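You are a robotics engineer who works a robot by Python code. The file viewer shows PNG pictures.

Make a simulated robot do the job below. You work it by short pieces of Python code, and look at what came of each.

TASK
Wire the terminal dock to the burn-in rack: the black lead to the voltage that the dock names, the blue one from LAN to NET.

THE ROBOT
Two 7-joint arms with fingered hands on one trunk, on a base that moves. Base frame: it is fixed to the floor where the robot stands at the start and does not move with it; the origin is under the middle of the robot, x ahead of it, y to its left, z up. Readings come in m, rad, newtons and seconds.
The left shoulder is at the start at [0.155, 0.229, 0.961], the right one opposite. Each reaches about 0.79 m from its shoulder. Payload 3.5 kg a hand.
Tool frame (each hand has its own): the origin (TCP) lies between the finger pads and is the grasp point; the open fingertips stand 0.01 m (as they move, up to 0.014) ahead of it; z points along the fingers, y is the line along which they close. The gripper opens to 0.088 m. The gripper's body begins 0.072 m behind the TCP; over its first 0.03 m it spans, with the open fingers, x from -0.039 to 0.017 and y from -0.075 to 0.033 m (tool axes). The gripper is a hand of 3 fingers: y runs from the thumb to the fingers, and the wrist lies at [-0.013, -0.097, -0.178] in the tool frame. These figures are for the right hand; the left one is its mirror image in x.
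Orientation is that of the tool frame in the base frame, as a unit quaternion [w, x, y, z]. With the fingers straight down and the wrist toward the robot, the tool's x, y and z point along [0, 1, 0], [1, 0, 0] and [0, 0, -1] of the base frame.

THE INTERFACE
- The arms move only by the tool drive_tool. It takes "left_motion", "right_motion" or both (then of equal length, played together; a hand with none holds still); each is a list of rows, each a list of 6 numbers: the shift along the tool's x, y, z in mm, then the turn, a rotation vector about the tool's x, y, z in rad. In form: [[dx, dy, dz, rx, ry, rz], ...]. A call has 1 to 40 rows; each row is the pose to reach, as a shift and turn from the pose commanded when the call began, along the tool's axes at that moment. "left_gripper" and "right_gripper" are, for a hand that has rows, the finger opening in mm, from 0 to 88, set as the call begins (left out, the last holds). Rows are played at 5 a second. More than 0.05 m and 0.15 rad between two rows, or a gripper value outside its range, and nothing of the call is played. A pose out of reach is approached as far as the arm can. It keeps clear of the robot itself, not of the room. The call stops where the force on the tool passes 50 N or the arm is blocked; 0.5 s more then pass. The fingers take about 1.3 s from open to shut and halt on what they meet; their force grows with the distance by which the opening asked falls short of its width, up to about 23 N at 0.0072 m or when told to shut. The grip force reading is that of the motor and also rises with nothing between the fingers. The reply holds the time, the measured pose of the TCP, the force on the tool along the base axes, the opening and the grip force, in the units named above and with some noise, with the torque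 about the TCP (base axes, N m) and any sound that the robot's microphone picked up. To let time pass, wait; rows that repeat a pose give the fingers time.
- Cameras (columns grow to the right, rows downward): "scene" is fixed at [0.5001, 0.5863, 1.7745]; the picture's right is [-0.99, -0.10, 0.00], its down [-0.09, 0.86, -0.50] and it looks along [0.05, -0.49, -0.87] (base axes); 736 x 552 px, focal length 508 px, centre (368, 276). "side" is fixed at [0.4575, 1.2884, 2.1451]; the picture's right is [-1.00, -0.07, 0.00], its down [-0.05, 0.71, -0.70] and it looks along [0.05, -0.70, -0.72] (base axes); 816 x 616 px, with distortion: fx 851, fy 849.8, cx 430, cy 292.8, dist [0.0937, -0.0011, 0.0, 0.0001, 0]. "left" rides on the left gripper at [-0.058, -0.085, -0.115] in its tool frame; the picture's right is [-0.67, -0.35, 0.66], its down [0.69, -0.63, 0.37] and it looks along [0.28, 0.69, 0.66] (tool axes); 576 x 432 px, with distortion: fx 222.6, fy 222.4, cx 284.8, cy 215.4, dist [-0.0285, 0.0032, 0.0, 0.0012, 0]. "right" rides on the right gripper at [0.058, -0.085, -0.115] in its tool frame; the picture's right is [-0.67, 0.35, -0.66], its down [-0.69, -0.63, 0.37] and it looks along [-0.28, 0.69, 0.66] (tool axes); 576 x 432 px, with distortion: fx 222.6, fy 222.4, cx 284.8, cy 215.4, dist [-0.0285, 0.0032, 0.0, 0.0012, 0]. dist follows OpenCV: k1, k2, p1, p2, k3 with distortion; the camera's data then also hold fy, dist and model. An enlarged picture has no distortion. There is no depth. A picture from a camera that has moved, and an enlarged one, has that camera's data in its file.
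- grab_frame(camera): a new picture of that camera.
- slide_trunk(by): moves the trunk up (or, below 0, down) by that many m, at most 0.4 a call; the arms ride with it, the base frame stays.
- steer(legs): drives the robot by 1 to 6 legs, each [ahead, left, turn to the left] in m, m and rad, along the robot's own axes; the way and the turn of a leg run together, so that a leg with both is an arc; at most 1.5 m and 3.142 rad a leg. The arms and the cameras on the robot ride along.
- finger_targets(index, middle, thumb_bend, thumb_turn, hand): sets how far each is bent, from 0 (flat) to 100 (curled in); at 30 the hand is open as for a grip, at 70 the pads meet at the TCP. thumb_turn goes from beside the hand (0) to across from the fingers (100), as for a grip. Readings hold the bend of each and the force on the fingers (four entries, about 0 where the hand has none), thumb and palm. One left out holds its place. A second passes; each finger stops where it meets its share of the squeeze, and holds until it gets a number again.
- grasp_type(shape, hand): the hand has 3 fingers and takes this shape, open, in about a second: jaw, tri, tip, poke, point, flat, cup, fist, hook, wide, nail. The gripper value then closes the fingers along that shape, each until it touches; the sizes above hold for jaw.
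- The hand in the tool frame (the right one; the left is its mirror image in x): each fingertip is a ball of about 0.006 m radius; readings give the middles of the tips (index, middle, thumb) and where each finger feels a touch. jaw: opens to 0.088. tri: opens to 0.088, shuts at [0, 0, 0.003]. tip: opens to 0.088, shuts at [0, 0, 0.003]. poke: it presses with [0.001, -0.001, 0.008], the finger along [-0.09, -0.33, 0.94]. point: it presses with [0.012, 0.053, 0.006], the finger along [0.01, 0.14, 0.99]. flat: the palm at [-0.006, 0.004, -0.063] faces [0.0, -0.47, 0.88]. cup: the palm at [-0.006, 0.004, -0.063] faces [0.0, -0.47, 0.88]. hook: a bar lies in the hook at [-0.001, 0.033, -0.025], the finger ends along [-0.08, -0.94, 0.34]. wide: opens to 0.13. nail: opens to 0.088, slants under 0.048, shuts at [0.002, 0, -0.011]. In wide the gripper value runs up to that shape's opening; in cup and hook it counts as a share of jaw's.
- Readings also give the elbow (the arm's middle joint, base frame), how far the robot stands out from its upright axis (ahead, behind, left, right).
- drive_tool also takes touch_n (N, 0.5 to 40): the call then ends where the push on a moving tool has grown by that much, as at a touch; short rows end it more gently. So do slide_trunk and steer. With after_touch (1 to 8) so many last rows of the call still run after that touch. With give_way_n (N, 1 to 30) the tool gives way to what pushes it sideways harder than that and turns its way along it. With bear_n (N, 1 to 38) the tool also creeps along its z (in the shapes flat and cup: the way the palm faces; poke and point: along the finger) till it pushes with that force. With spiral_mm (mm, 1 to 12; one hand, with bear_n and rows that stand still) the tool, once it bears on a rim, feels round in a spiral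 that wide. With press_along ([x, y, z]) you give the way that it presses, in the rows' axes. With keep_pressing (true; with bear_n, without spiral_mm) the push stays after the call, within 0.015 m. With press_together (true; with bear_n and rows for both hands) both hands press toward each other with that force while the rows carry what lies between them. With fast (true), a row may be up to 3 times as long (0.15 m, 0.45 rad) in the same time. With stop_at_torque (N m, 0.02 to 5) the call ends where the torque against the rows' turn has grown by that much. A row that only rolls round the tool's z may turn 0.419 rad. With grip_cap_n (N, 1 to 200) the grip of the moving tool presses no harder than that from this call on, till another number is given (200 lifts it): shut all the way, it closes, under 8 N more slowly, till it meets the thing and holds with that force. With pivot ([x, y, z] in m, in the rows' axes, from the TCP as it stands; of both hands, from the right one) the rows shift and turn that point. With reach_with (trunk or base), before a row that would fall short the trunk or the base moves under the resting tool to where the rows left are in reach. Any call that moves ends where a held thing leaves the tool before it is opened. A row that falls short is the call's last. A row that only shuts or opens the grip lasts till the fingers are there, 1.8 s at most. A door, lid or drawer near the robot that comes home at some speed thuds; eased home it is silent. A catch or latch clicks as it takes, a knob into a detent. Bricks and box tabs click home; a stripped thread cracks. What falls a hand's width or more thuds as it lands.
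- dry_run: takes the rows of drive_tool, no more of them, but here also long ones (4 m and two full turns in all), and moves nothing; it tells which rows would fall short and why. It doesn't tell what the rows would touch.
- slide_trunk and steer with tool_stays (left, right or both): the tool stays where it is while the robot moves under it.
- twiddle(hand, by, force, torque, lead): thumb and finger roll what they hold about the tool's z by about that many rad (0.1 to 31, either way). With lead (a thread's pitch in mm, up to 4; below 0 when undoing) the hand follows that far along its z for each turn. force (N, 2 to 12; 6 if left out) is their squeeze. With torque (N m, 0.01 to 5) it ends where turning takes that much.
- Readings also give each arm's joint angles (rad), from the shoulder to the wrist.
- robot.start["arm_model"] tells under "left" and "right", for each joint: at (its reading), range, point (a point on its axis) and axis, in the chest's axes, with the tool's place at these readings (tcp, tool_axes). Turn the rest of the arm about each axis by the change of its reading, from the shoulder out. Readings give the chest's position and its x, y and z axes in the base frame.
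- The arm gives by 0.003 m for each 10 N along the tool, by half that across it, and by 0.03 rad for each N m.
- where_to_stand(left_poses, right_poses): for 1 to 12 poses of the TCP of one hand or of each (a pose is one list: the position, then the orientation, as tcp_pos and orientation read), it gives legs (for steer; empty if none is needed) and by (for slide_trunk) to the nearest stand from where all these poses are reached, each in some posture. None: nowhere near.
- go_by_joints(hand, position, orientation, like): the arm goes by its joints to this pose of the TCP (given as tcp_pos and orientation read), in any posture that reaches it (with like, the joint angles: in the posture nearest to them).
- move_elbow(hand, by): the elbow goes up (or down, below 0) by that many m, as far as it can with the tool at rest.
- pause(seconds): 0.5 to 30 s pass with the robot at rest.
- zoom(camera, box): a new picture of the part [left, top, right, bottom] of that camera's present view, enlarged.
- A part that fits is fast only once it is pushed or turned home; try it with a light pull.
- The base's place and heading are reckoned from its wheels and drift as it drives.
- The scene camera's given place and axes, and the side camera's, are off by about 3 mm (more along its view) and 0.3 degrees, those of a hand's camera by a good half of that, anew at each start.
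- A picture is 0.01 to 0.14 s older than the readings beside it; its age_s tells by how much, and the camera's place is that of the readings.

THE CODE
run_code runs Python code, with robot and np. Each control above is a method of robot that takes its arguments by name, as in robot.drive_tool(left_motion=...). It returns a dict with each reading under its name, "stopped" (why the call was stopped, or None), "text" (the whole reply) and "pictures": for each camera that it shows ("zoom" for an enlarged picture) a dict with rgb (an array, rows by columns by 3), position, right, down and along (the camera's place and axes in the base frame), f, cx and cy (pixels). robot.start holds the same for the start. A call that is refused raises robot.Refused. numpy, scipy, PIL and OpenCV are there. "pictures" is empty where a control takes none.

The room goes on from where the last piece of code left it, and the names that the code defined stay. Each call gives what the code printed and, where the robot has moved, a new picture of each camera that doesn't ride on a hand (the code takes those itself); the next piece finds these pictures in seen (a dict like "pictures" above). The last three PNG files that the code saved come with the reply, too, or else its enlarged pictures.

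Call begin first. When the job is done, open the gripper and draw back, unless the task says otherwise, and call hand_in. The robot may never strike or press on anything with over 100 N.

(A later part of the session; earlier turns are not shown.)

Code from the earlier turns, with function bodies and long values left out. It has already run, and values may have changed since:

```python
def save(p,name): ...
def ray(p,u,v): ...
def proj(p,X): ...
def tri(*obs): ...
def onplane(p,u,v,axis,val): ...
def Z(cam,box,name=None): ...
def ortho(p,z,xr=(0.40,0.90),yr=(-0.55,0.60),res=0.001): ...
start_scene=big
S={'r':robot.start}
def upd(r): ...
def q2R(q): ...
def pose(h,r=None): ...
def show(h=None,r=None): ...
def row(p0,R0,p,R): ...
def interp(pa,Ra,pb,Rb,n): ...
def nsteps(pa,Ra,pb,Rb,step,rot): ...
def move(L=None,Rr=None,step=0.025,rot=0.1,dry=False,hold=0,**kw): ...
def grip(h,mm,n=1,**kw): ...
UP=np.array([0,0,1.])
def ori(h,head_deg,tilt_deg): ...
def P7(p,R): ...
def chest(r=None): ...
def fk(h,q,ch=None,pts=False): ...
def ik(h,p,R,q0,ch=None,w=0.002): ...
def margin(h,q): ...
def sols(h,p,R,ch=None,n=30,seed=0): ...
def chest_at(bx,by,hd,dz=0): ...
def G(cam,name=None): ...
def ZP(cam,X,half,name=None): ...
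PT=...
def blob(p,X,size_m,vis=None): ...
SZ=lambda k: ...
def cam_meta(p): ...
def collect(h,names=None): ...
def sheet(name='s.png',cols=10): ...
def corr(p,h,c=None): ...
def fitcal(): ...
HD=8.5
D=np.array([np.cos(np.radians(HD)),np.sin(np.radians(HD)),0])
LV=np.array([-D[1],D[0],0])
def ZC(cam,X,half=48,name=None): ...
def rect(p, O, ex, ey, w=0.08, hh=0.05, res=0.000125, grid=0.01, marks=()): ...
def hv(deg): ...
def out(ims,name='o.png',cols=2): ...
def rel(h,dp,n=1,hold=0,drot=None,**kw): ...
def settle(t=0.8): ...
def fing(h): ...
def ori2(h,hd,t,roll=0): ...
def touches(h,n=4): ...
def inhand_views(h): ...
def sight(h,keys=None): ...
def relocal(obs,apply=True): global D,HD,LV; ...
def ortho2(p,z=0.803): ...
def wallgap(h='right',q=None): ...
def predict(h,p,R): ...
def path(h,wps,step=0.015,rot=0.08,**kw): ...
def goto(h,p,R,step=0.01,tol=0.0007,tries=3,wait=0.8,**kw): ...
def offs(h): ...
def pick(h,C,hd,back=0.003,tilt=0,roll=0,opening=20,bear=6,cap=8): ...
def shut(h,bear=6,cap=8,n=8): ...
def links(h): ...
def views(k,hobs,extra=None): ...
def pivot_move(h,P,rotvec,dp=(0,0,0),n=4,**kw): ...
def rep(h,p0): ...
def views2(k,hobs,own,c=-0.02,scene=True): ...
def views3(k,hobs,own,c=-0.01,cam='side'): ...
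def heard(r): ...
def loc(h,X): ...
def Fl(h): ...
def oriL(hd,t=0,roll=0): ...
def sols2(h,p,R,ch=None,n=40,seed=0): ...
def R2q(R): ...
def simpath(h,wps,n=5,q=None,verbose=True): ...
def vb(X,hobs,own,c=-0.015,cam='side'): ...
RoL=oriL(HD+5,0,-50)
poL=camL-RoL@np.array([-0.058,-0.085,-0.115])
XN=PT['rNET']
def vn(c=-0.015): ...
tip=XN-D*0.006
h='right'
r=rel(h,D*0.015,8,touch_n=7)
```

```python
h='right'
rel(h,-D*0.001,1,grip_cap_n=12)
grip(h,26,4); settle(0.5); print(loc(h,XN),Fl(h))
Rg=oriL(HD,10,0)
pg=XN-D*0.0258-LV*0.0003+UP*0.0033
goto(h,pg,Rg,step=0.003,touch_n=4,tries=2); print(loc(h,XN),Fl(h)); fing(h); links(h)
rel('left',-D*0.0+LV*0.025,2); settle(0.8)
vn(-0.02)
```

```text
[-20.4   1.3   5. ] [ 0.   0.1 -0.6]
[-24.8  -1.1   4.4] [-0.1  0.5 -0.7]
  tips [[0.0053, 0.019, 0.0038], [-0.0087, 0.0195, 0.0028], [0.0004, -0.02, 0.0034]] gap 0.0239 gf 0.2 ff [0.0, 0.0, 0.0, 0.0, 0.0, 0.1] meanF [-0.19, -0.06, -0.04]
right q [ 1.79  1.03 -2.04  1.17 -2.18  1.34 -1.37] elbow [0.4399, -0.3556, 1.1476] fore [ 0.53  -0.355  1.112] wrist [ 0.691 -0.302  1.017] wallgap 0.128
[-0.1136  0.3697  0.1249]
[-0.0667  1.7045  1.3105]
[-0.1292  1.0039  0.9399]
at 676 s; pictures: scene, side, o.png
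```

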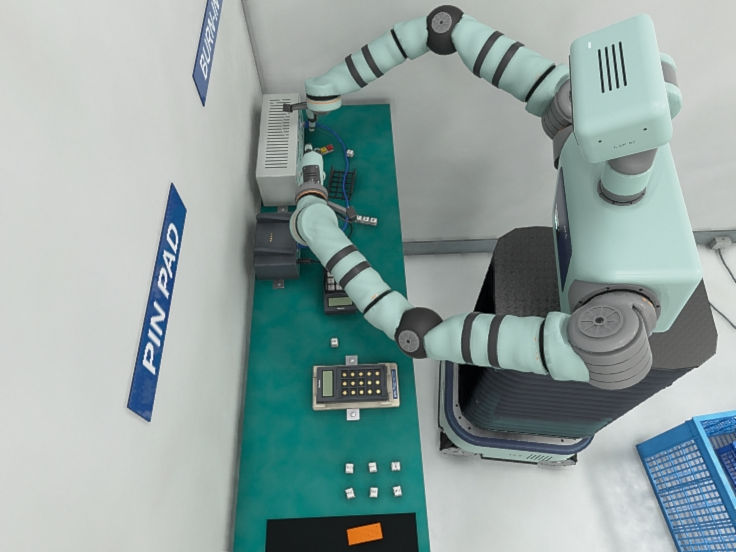

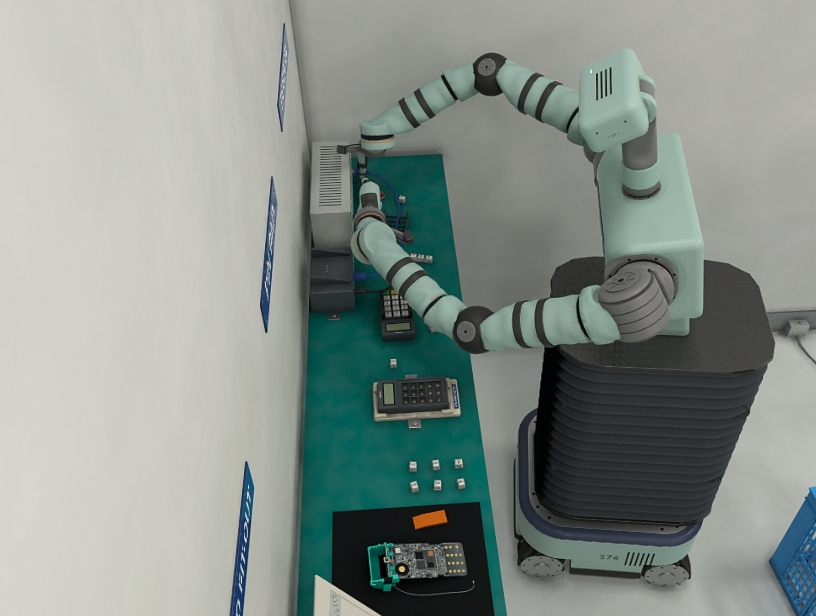

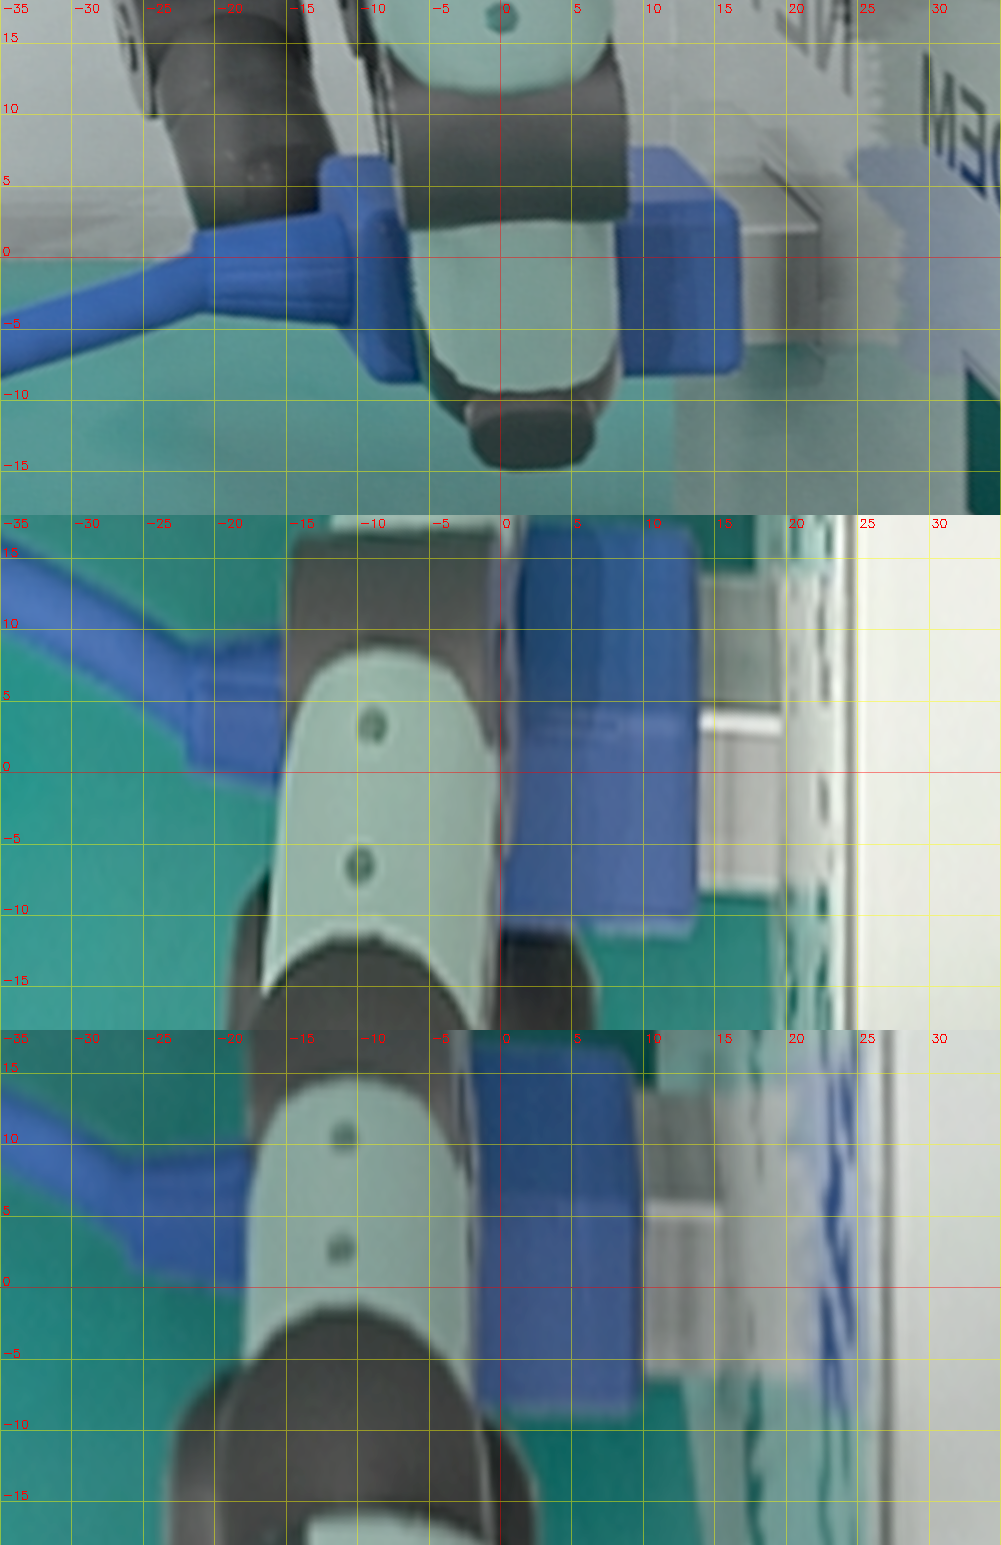

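```python
h='right'
rel(h,-UP*0.0007+LV*0.0005,1)
grip(h,0,3,grip_cap_n=12); settle(0.5); print(loc(h,XN),Fl(h)); fing(h); offs(h)
vn(-0.02)
```

```text
[-24.3   1.2   4.2] [0.1 0.3 0.4]
  tips [[0.0049, 0.0102, 0.0044], [-0.0093, 0.0111, 0.0035], [0.0004, -0.012, 0.0023]] gap 0.0091 gf 11.7 ff [8.9, 3.3, 0.0, 0.1, 11.8, 0.0] meanF [0.45, -0.32, 0.38]
   [[-0.6, -3.1, -0.3], [0.3, -4.6, -0.2], [-1.0, 4.0, -0.7]] gf 11.7 [8.9, 3.3, 0.0, 0.1, 11.8, 0.0]
[-0.1135  0.3696  0.1249]
[-0.0667  1.7045  1.3105]
[-0.1292  1.0039  0.9399]
at 678 s; pictures: scene, side, o.png
```

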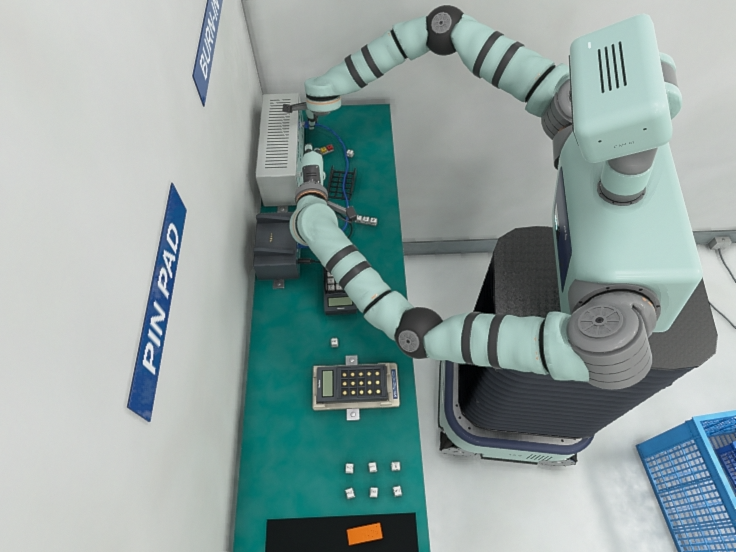

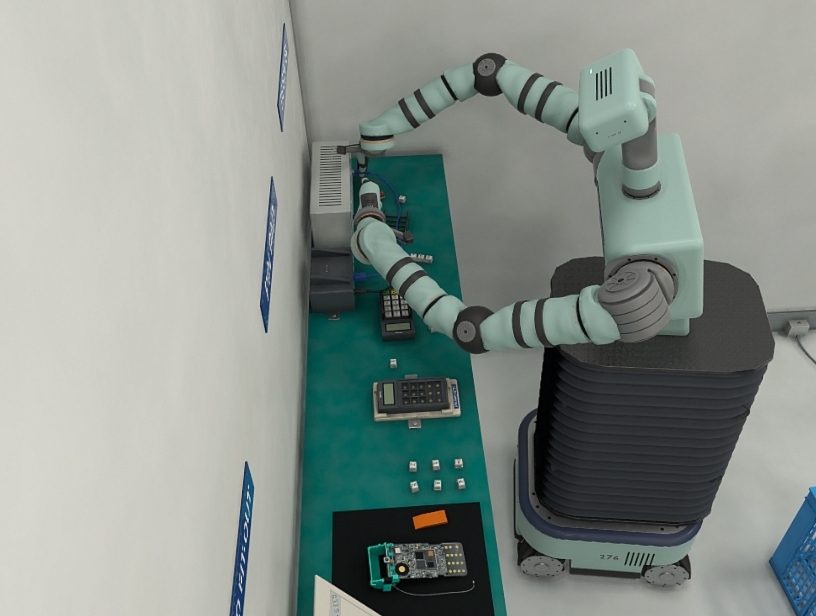

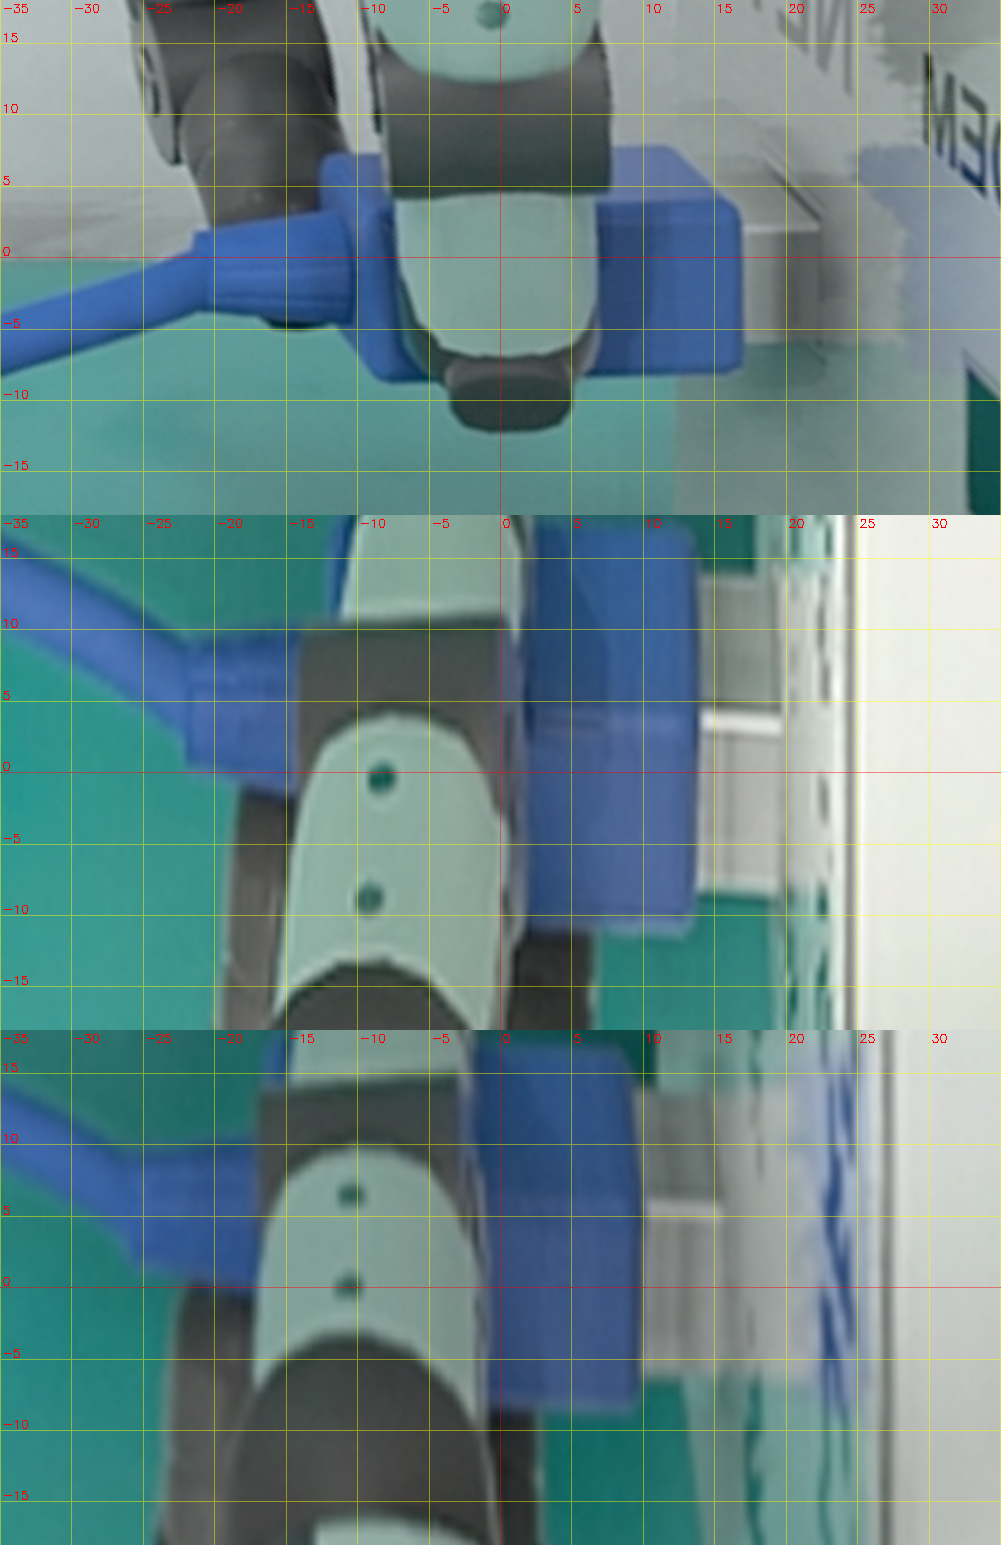

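```python
h='right'
r=rel(h,D*0.002+LV*0.0004,1,grip_cap_n=200); print(heard(r),loc(h,XN),Fl(h)); offs(h)
ff=S['r'][h+'_finger forces']
if ff[4]>6:
    r=rel(h,D*0.0105+LV*0.0022,4,touch_n=20); print(heard(r),loc(h,XN),Fl(h)); fing(h); offs(h)
vn(-0.02)
```

```text
[] [-24.    1.3   4.9] [-1.4 -1.1  0.3]
   [[0.6, -1.5, -0.3], [1.4, -4.2, -0.5], [-1.4, 2.5, -0.2]] gf 22.9 [15.6, 6.6, 0.1, 0.0, 20.8, 0.0]
['heard: snap'] [-16.1   0.6   4.4] [-11.6  -3.9   2.3]
  tips [[0.0035, 0.0098, 0.004], [-0.0109, 0.011, 0.0023], [-0.0035, -0.0118, 0.0022]] gap 0.0068 gf 22.7 ff [16.3, 8.5, 0.0, 0.1, 20.9, 0.0] meanF None
   [[0.6, -1.4, -0.3], [1.4, -2.8, 0.3], [0.0, 5.1, -0.3]] gf 22.7 [16.3, 8.5, 0.0, 0.1, 20.9, 0.0]
[-0.1147  0.3689  0.1246]
[-0.0667  1.7045  1.3105]
[-0.1292  1.0039  0.9399]
at 680 s; pictures: scene, side, o.png
```

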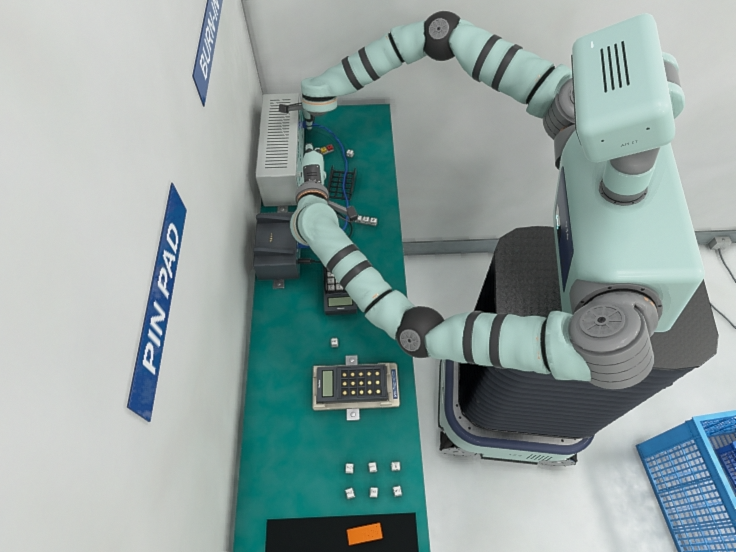

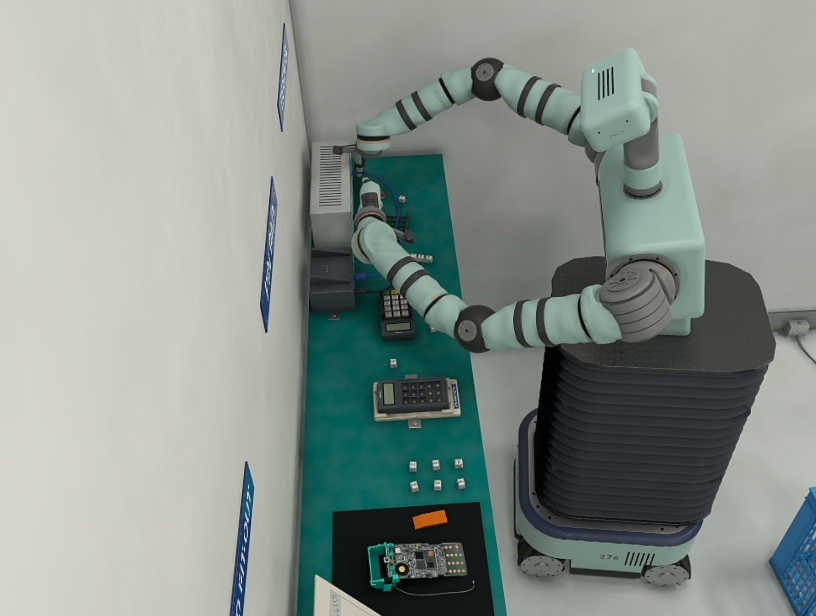

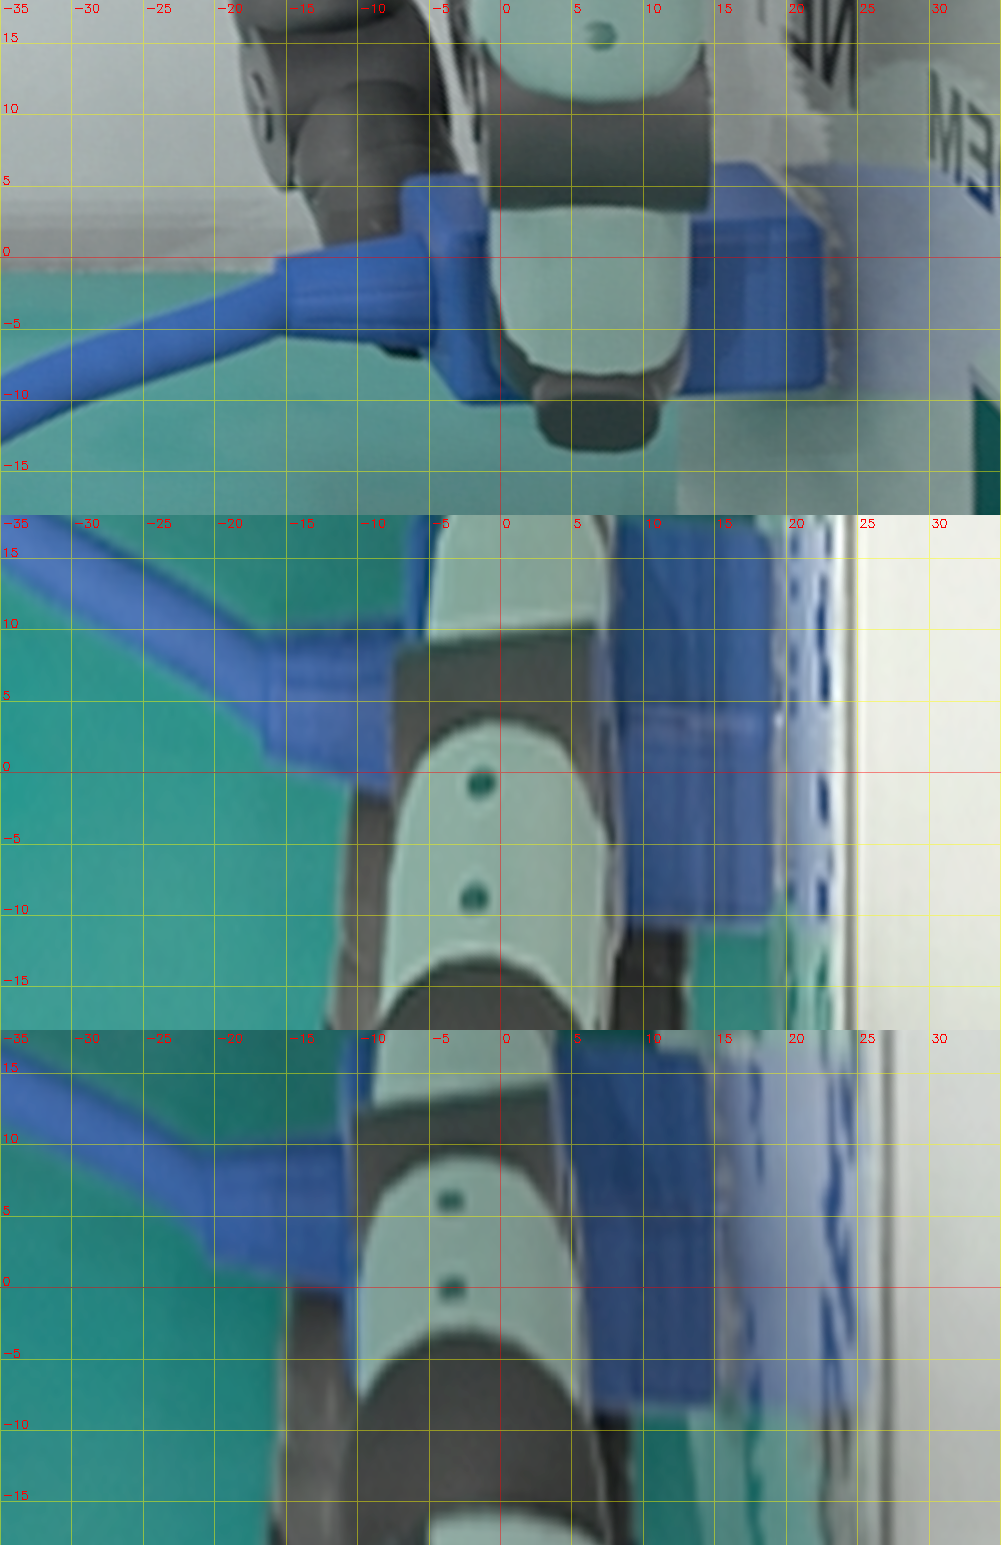

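```python
h='right'
r=rel(h,-D*0.004-LV*0.002+UP*0.0008,2,hold=2,grip_cap_n=12); print(heard(r),loc(h,XN),Fl(h))
for i in range(7):
    r=rel(h,-D*0.0008,1,hold=2); print(heard(r),loc(h,XN),Fl(h),S['r']['right_finger forces'])
    if Fl(h)[0]>1.8: break
grip(h,26,4); rel(h,-D*0.004+UP*0.05,5); settle(0.6); show(h); links(h)
vn(-0.02)
```

```text
[] [-17.1   0.4   5.2] [-2.5 -0.9  0.1]
[] [-17.3   0.6   5.2] [-2.7 -1.9  0.9] [9.1, 4.3, 0.0, 0.0, 11.6, 0.0]
[] [-17.6   1.2   4.9] [-0.5 -0.9  0.4] [9.0, 3.7, 0.1, 0.1, 11.8, 0.1]
[] [-17.9   1.5   4.6] [ 1.2 -1.8  1. ] [8.8, 3.5, 0.0, 0.0, 11.7, 0.1]
[] [-19.    0.6   5.2] [ 3.2 -0.1  1. ] [8.6, 3.2, 0.0, 0.1, 11.8, 0.0]
right p [ 0.7537 -0.3893  0.8899] x [0.973 0.144 0.18 ] y [ 0.146 -0.989 -0.003] F [-0.5, 1.0, -0.7] gap 0.0248 gf 0.1 ff [0.0, 0.0, 0.0, 0.1, 0.0, 0.1]
right q [ 1.9   1.08 -2.05  1.21 -2.17  1.41 -1.44] elbow [0.4318, -0.357, 1.174] fore [ 0.524 -0.356  1.148] wrist [ 0.691 -0.3    1.067] wallgap 0.13
[-0.1148  0.3688  0.1251]
[-0.0667  1.7045  1.3105]
[-0.1292  1.0039  0.9399]
at 688 s; pictures: scene, side, o.png
```

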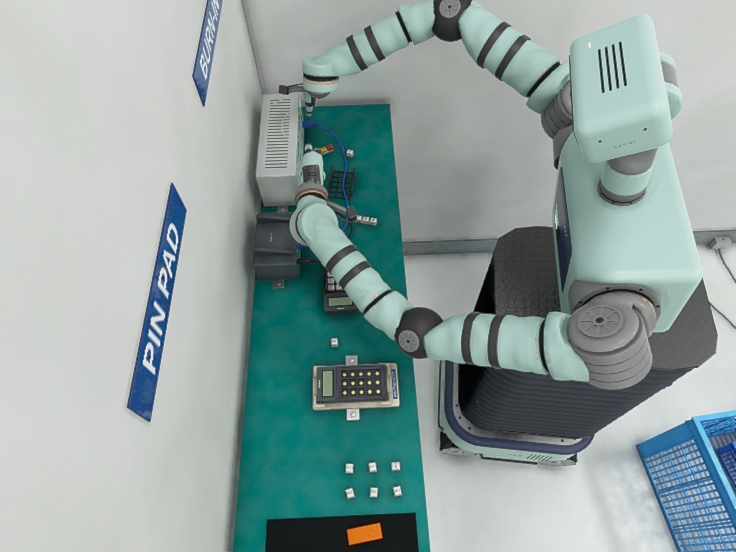

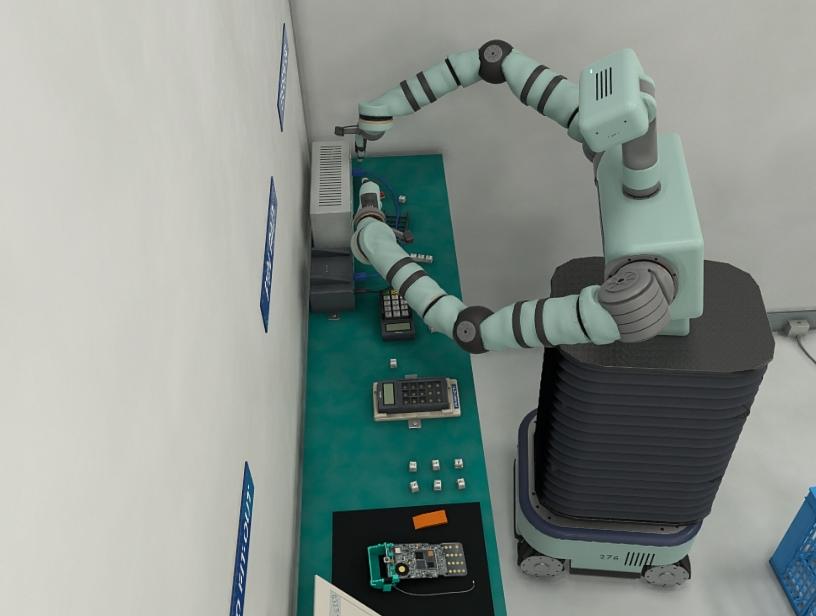

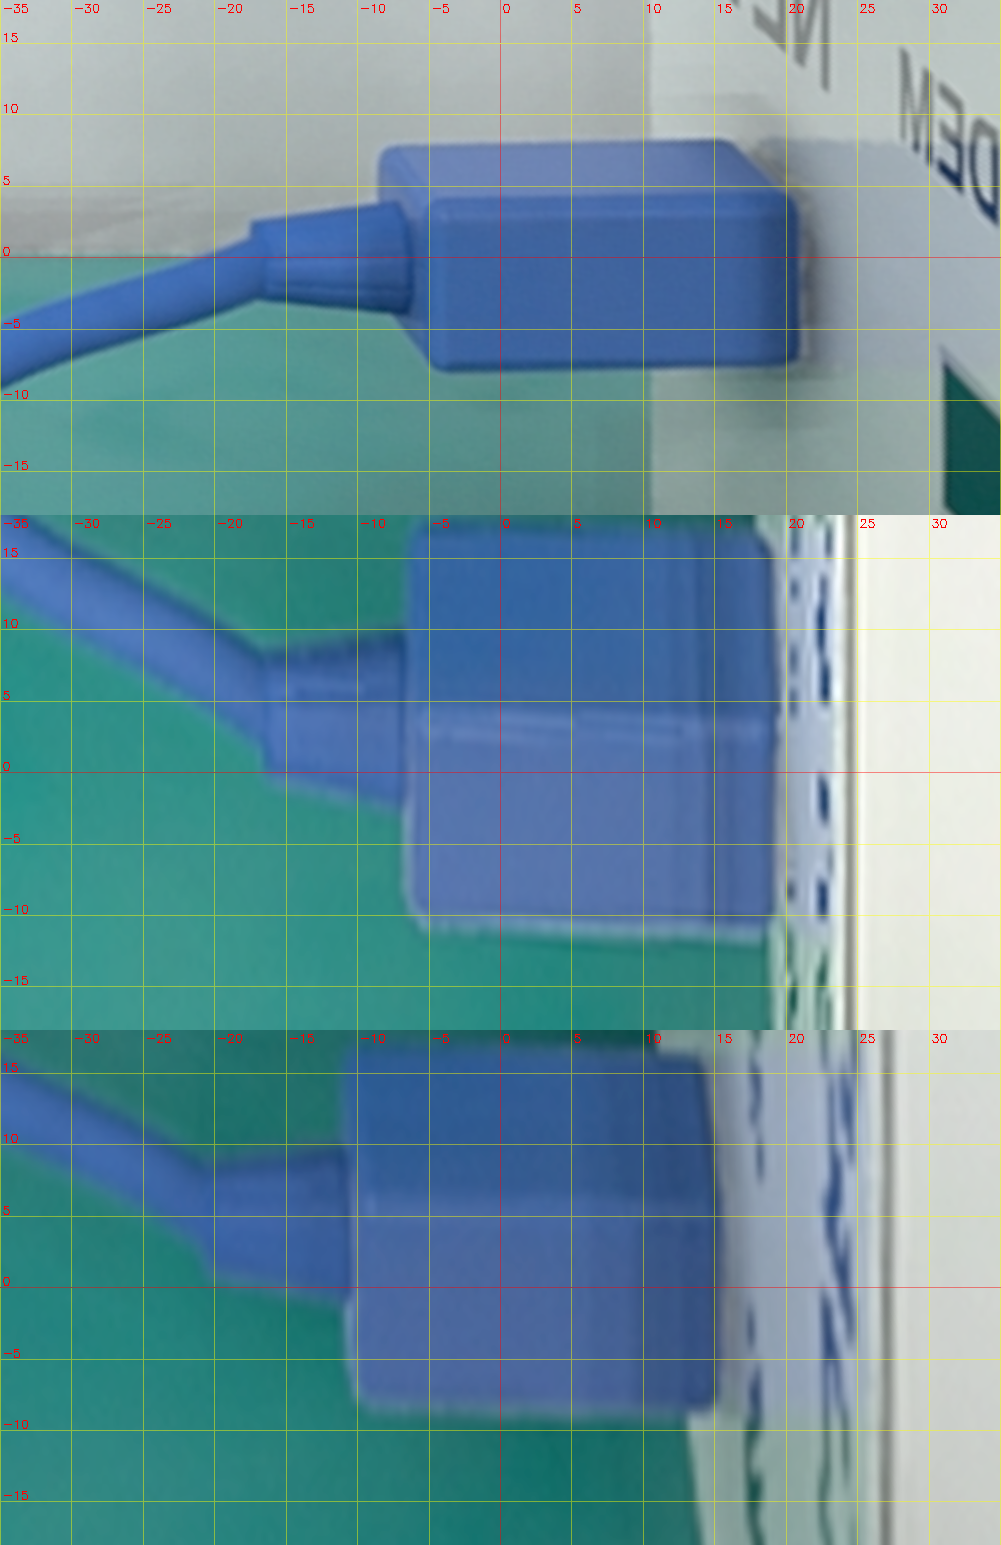

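```python
path('left',[(poL+UP*0.04+LV*0.04-D*0.01,RoL),(np.array([0.62,0.0,1.0]),oriL(HD+10,10,-25))],step=0.018,rot=0.08); links('left')
stE=[(np.array([0.71,-0.385,0.97]),oriL(HD,12,0)),(np.array([0.62,-0.29,0.98]),oriL(HD,20,15))]
wg=simpath('right',stE)
if wg>0.04: path('right',stE,step=0.015,rot=0.08)
links('right'); settle(1.0)
a=ZC('left',(PT['d9']+PT['dLAN'])/2-D*0.015,80,'l.png')
b=ZC('right',(PT['r9']+PT['rNET'])/2-D*0.01,150,'r.png')
ims=[]
for k in ('d9','dLAN','r9','rNET'):
    z=ZC('side',PT[k]-D*0.015,68); ims.append(rect(z,PT[k]-D*0.015,D,LV,w=0.05,hh=0.04,res=0.000125,grid=0.005))
out(ims,cols=4)
```

```text
left q [ 1.39  0.83 -0.88  1.89  1.54 -0.89  0.22] elbow [0.4497, 0.4084, 1.0506] fore [0.504 0.334 1.073] wrist [0.556 0.155 1.125] wallgap 0.586
[ 0.71  -0.385  0.97 ] [ 2.12  1.26 -2.1   1.48 -2.23  1.56 -1.46] e 0.0000 m 0.46 elbow [ 0.39 -0.39  1.23] wrist [ 0.65 -0.3   1.14] min wg 0.122
[ 0.62 -0.29  0.98] [ 2.22  1.53 -2.    2.04 -2.23  1.55 -1.16] e 0.0000 m 0.48 elbow [ 0.32 -0.43  1.23] wrist [ 0.53 -0.25  1.16] min wg 0.086
right q [ 2.22  1.54 -1.99  2.04 -2.23  1.56 -1.17] elbow [0.3183, -0.437, 1.2304] fore [ 0.401 -0.391  1.216] wrist [ 0.532 -0.257  1.164] wallgap 0.084
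at 697 s; pictures: scene, side, l.png, r.png, o.png
```

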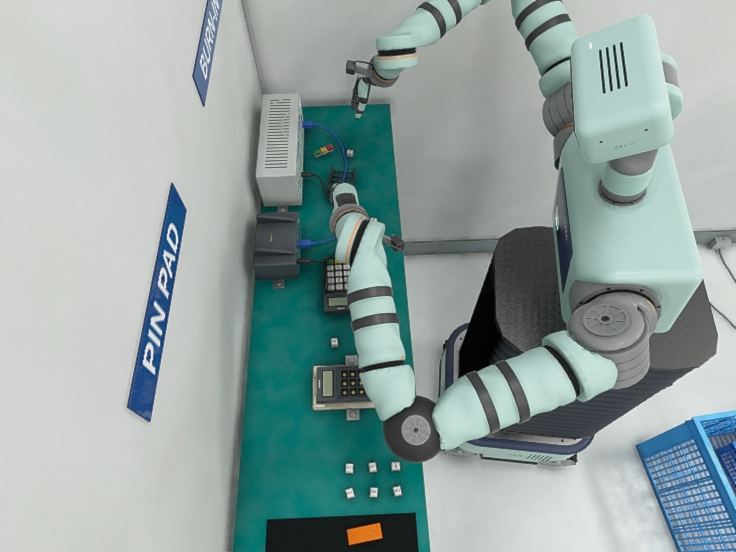

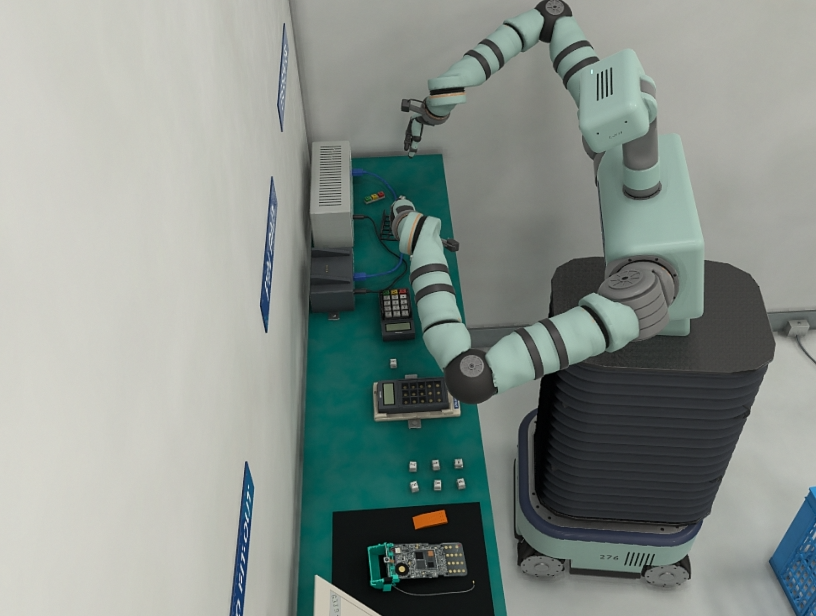

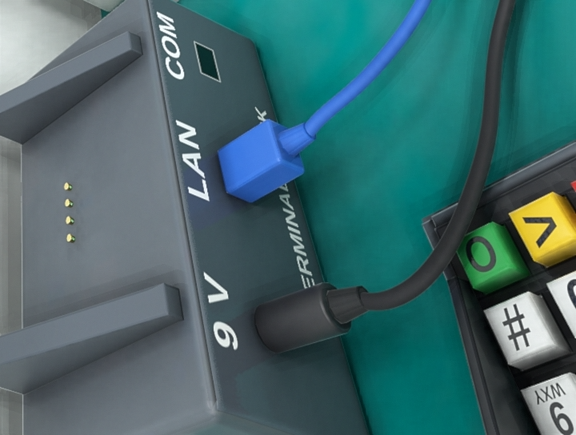

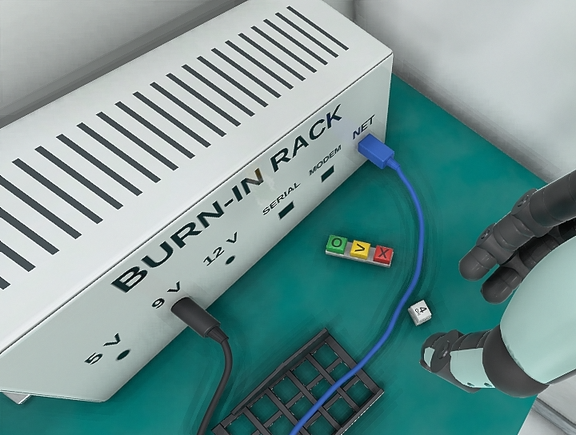

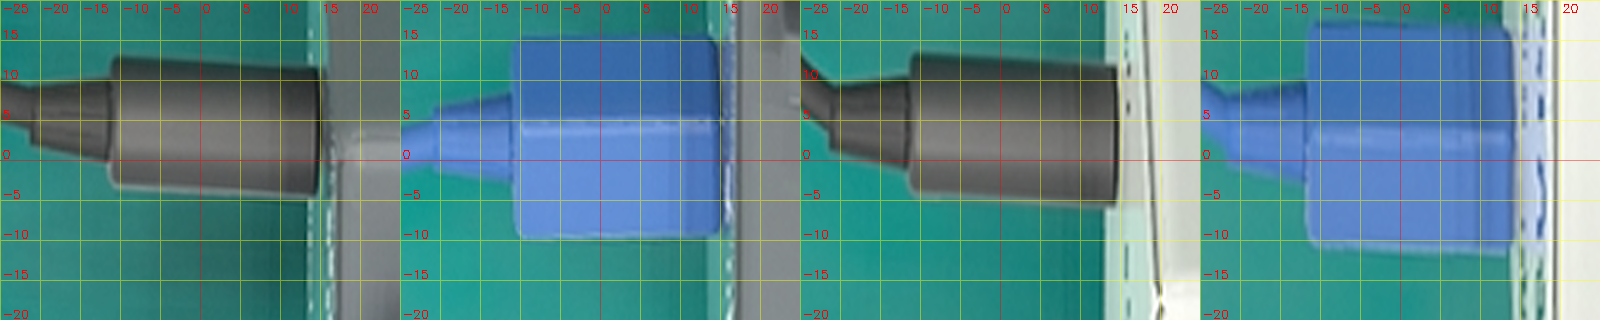

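```python
stF=[(np.array([0.61,-0.27,1.07]),oriL(HD,20,20))]
wg=simpath('right',stF); simpath('left',[(np.array([0.58,0.30,1.08]),oriL(25,15,0))])
if wg>0.04: path('right',stF,step=0.015,rot=0.08,right_gripper=80)
path('left',[(np.array([0.58,0.30,1.08]),oriL(25,15,0))],step=0.02,rot=0.08,left_gripper=80)
upd(robot.steer(legs=[[-0.09,0.0,0.0]])); print(S['r']['stopped'])
r=upd(robot.pause(seconds=4)); print(heard(r)); show('left'); show('right'); links('right')
p=G('scene'); q=G('side')
out([ortho(start_scene,0.803,xr=(0.44,0.82),yr=(-0.48,0.22),res=0.0006),ortho(p,0.803,xr=(0.44,0.82),yr=(-0.48,0.22),res=0.0006)],cols=1)
ss=robot.start['pictures']['side']
out([ortho(ss,0.803,xr=(0.38,0.82),yr=(-0.05,0.70),res=0.0007),ortho(q,0.803,xr=(0.38,0.82),yr=(-0.05,0.70),res=0.0007)],name='o2.png',cols=1)
ims=[]
for k in ('d9','dLAN','r9','rNET'):
    z=ZC('side',PT[k]-D*0.015,68); ims.append(rect(z,PT[k]-D*0.015,D,LV,w=0.05,hh=0.04,res=0.000125,grid=0.005))
out(ims,name='o3.png',cols=4)
```

```text
[ 0.61 -0.27  1.07] [ 2.39  1.56 -1.91  1.97 -2.07  1.73 -1.39] e 0.0000 m 0.55 elbow [ 0.3  -0.43  1.25] wrist [ 0.53 -0.25  1.25] min wg 0.085
[0.58 0.3  1.08] [ 1.4   1.62 -0.72  1.97  2.31 -1.38 -0.04] e 0.0000 m 0.54 elbow [0.3  0.55 1.17] wrist [0.51 0.37 1.26] min wg 0.635
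None
[]
left p [0.4882 0.2982 1.0787] x [0.875 0.407 0.261] y [ 0.421 -0.907  0.003] F [0.7, -0.1, 0.3] gap 0.0806 gf 0.1 ff [0.0, 0.0, 0.1, 0.1, 0.0, 0.1]
right p [ 0.515  -0.2697  1.0703] x [0.928 0.139 0.346] y [ 0.255 -0.914 -0.317] F [0.9, -0.1, 0.4] gap 0.0785 gf 0.1 ff [0.0, 0.1, 0.1, 0.0, 0.1, 0.0]
right q [ 2.4   1.57 -1.92  1.99 -2.08  1.73 -1.37] elbow [0.2057, -0.4335, 1.2521] fore [ 0.288 -0.388  1.264] wrist [ 0.426 -0.25   1.256] wallgap 0.103
at 708 s; pictures: scene, side, o.png, o2.png, o3.png
```

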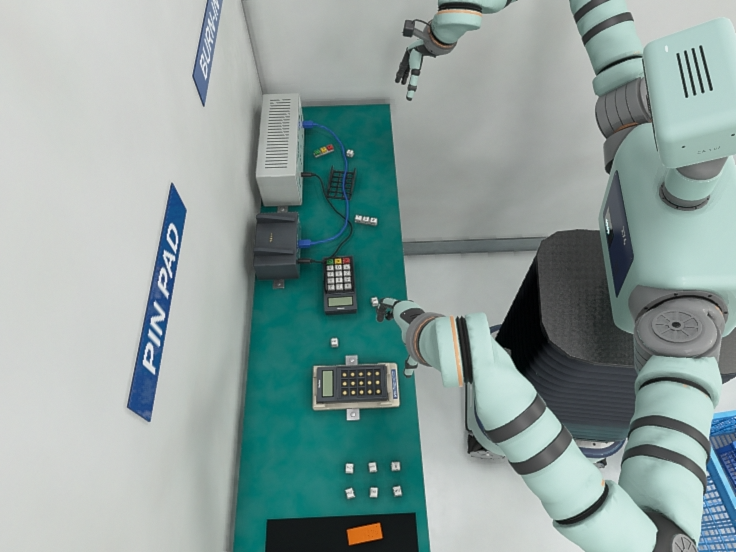

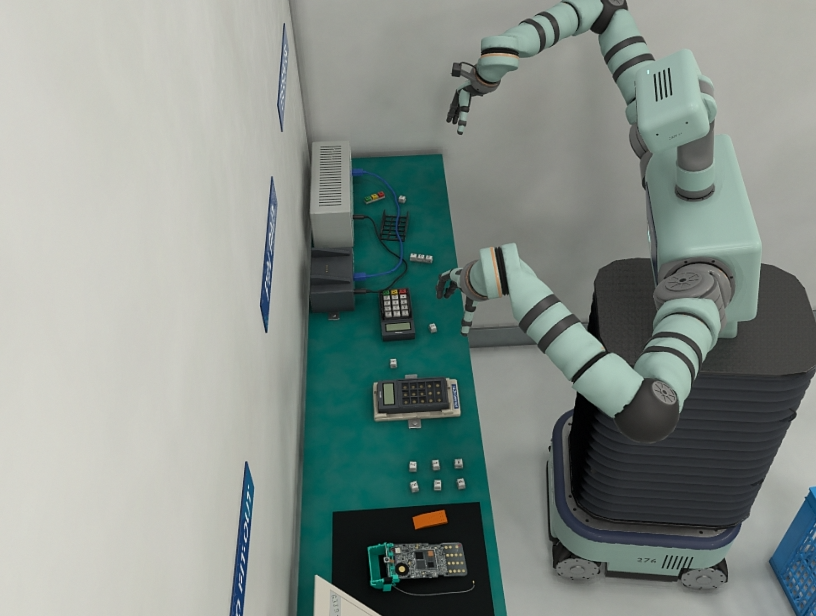

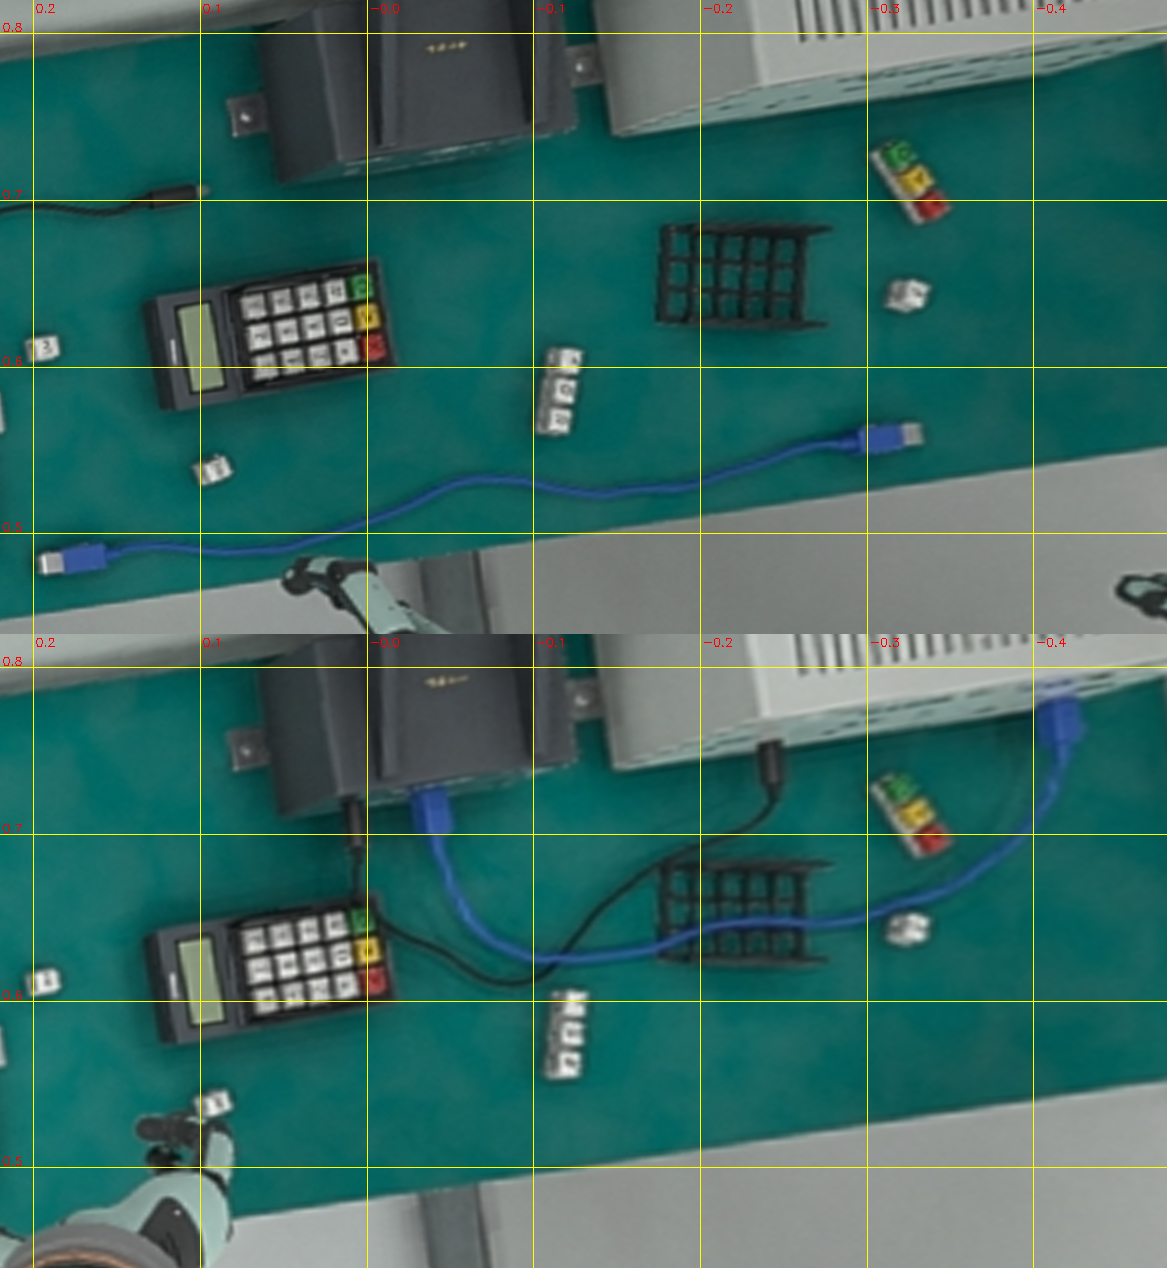

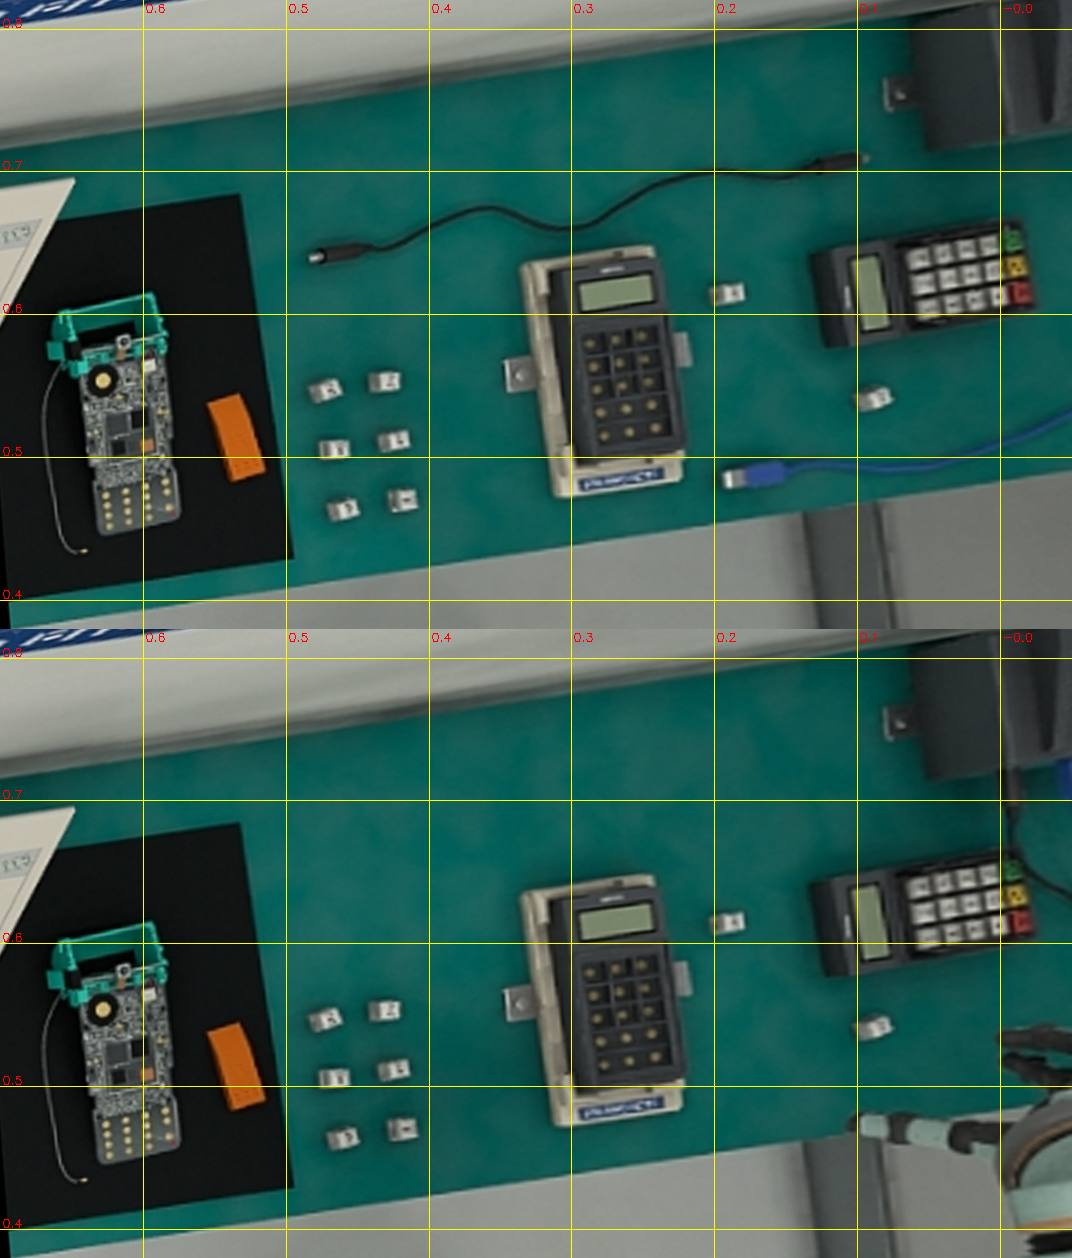

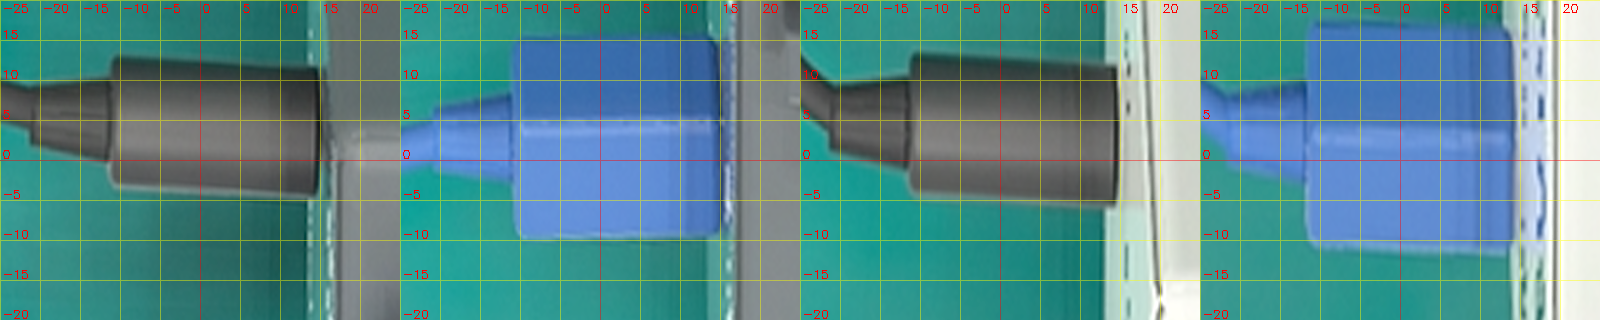

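Request:
hand_in()

```text
Handed in.
```

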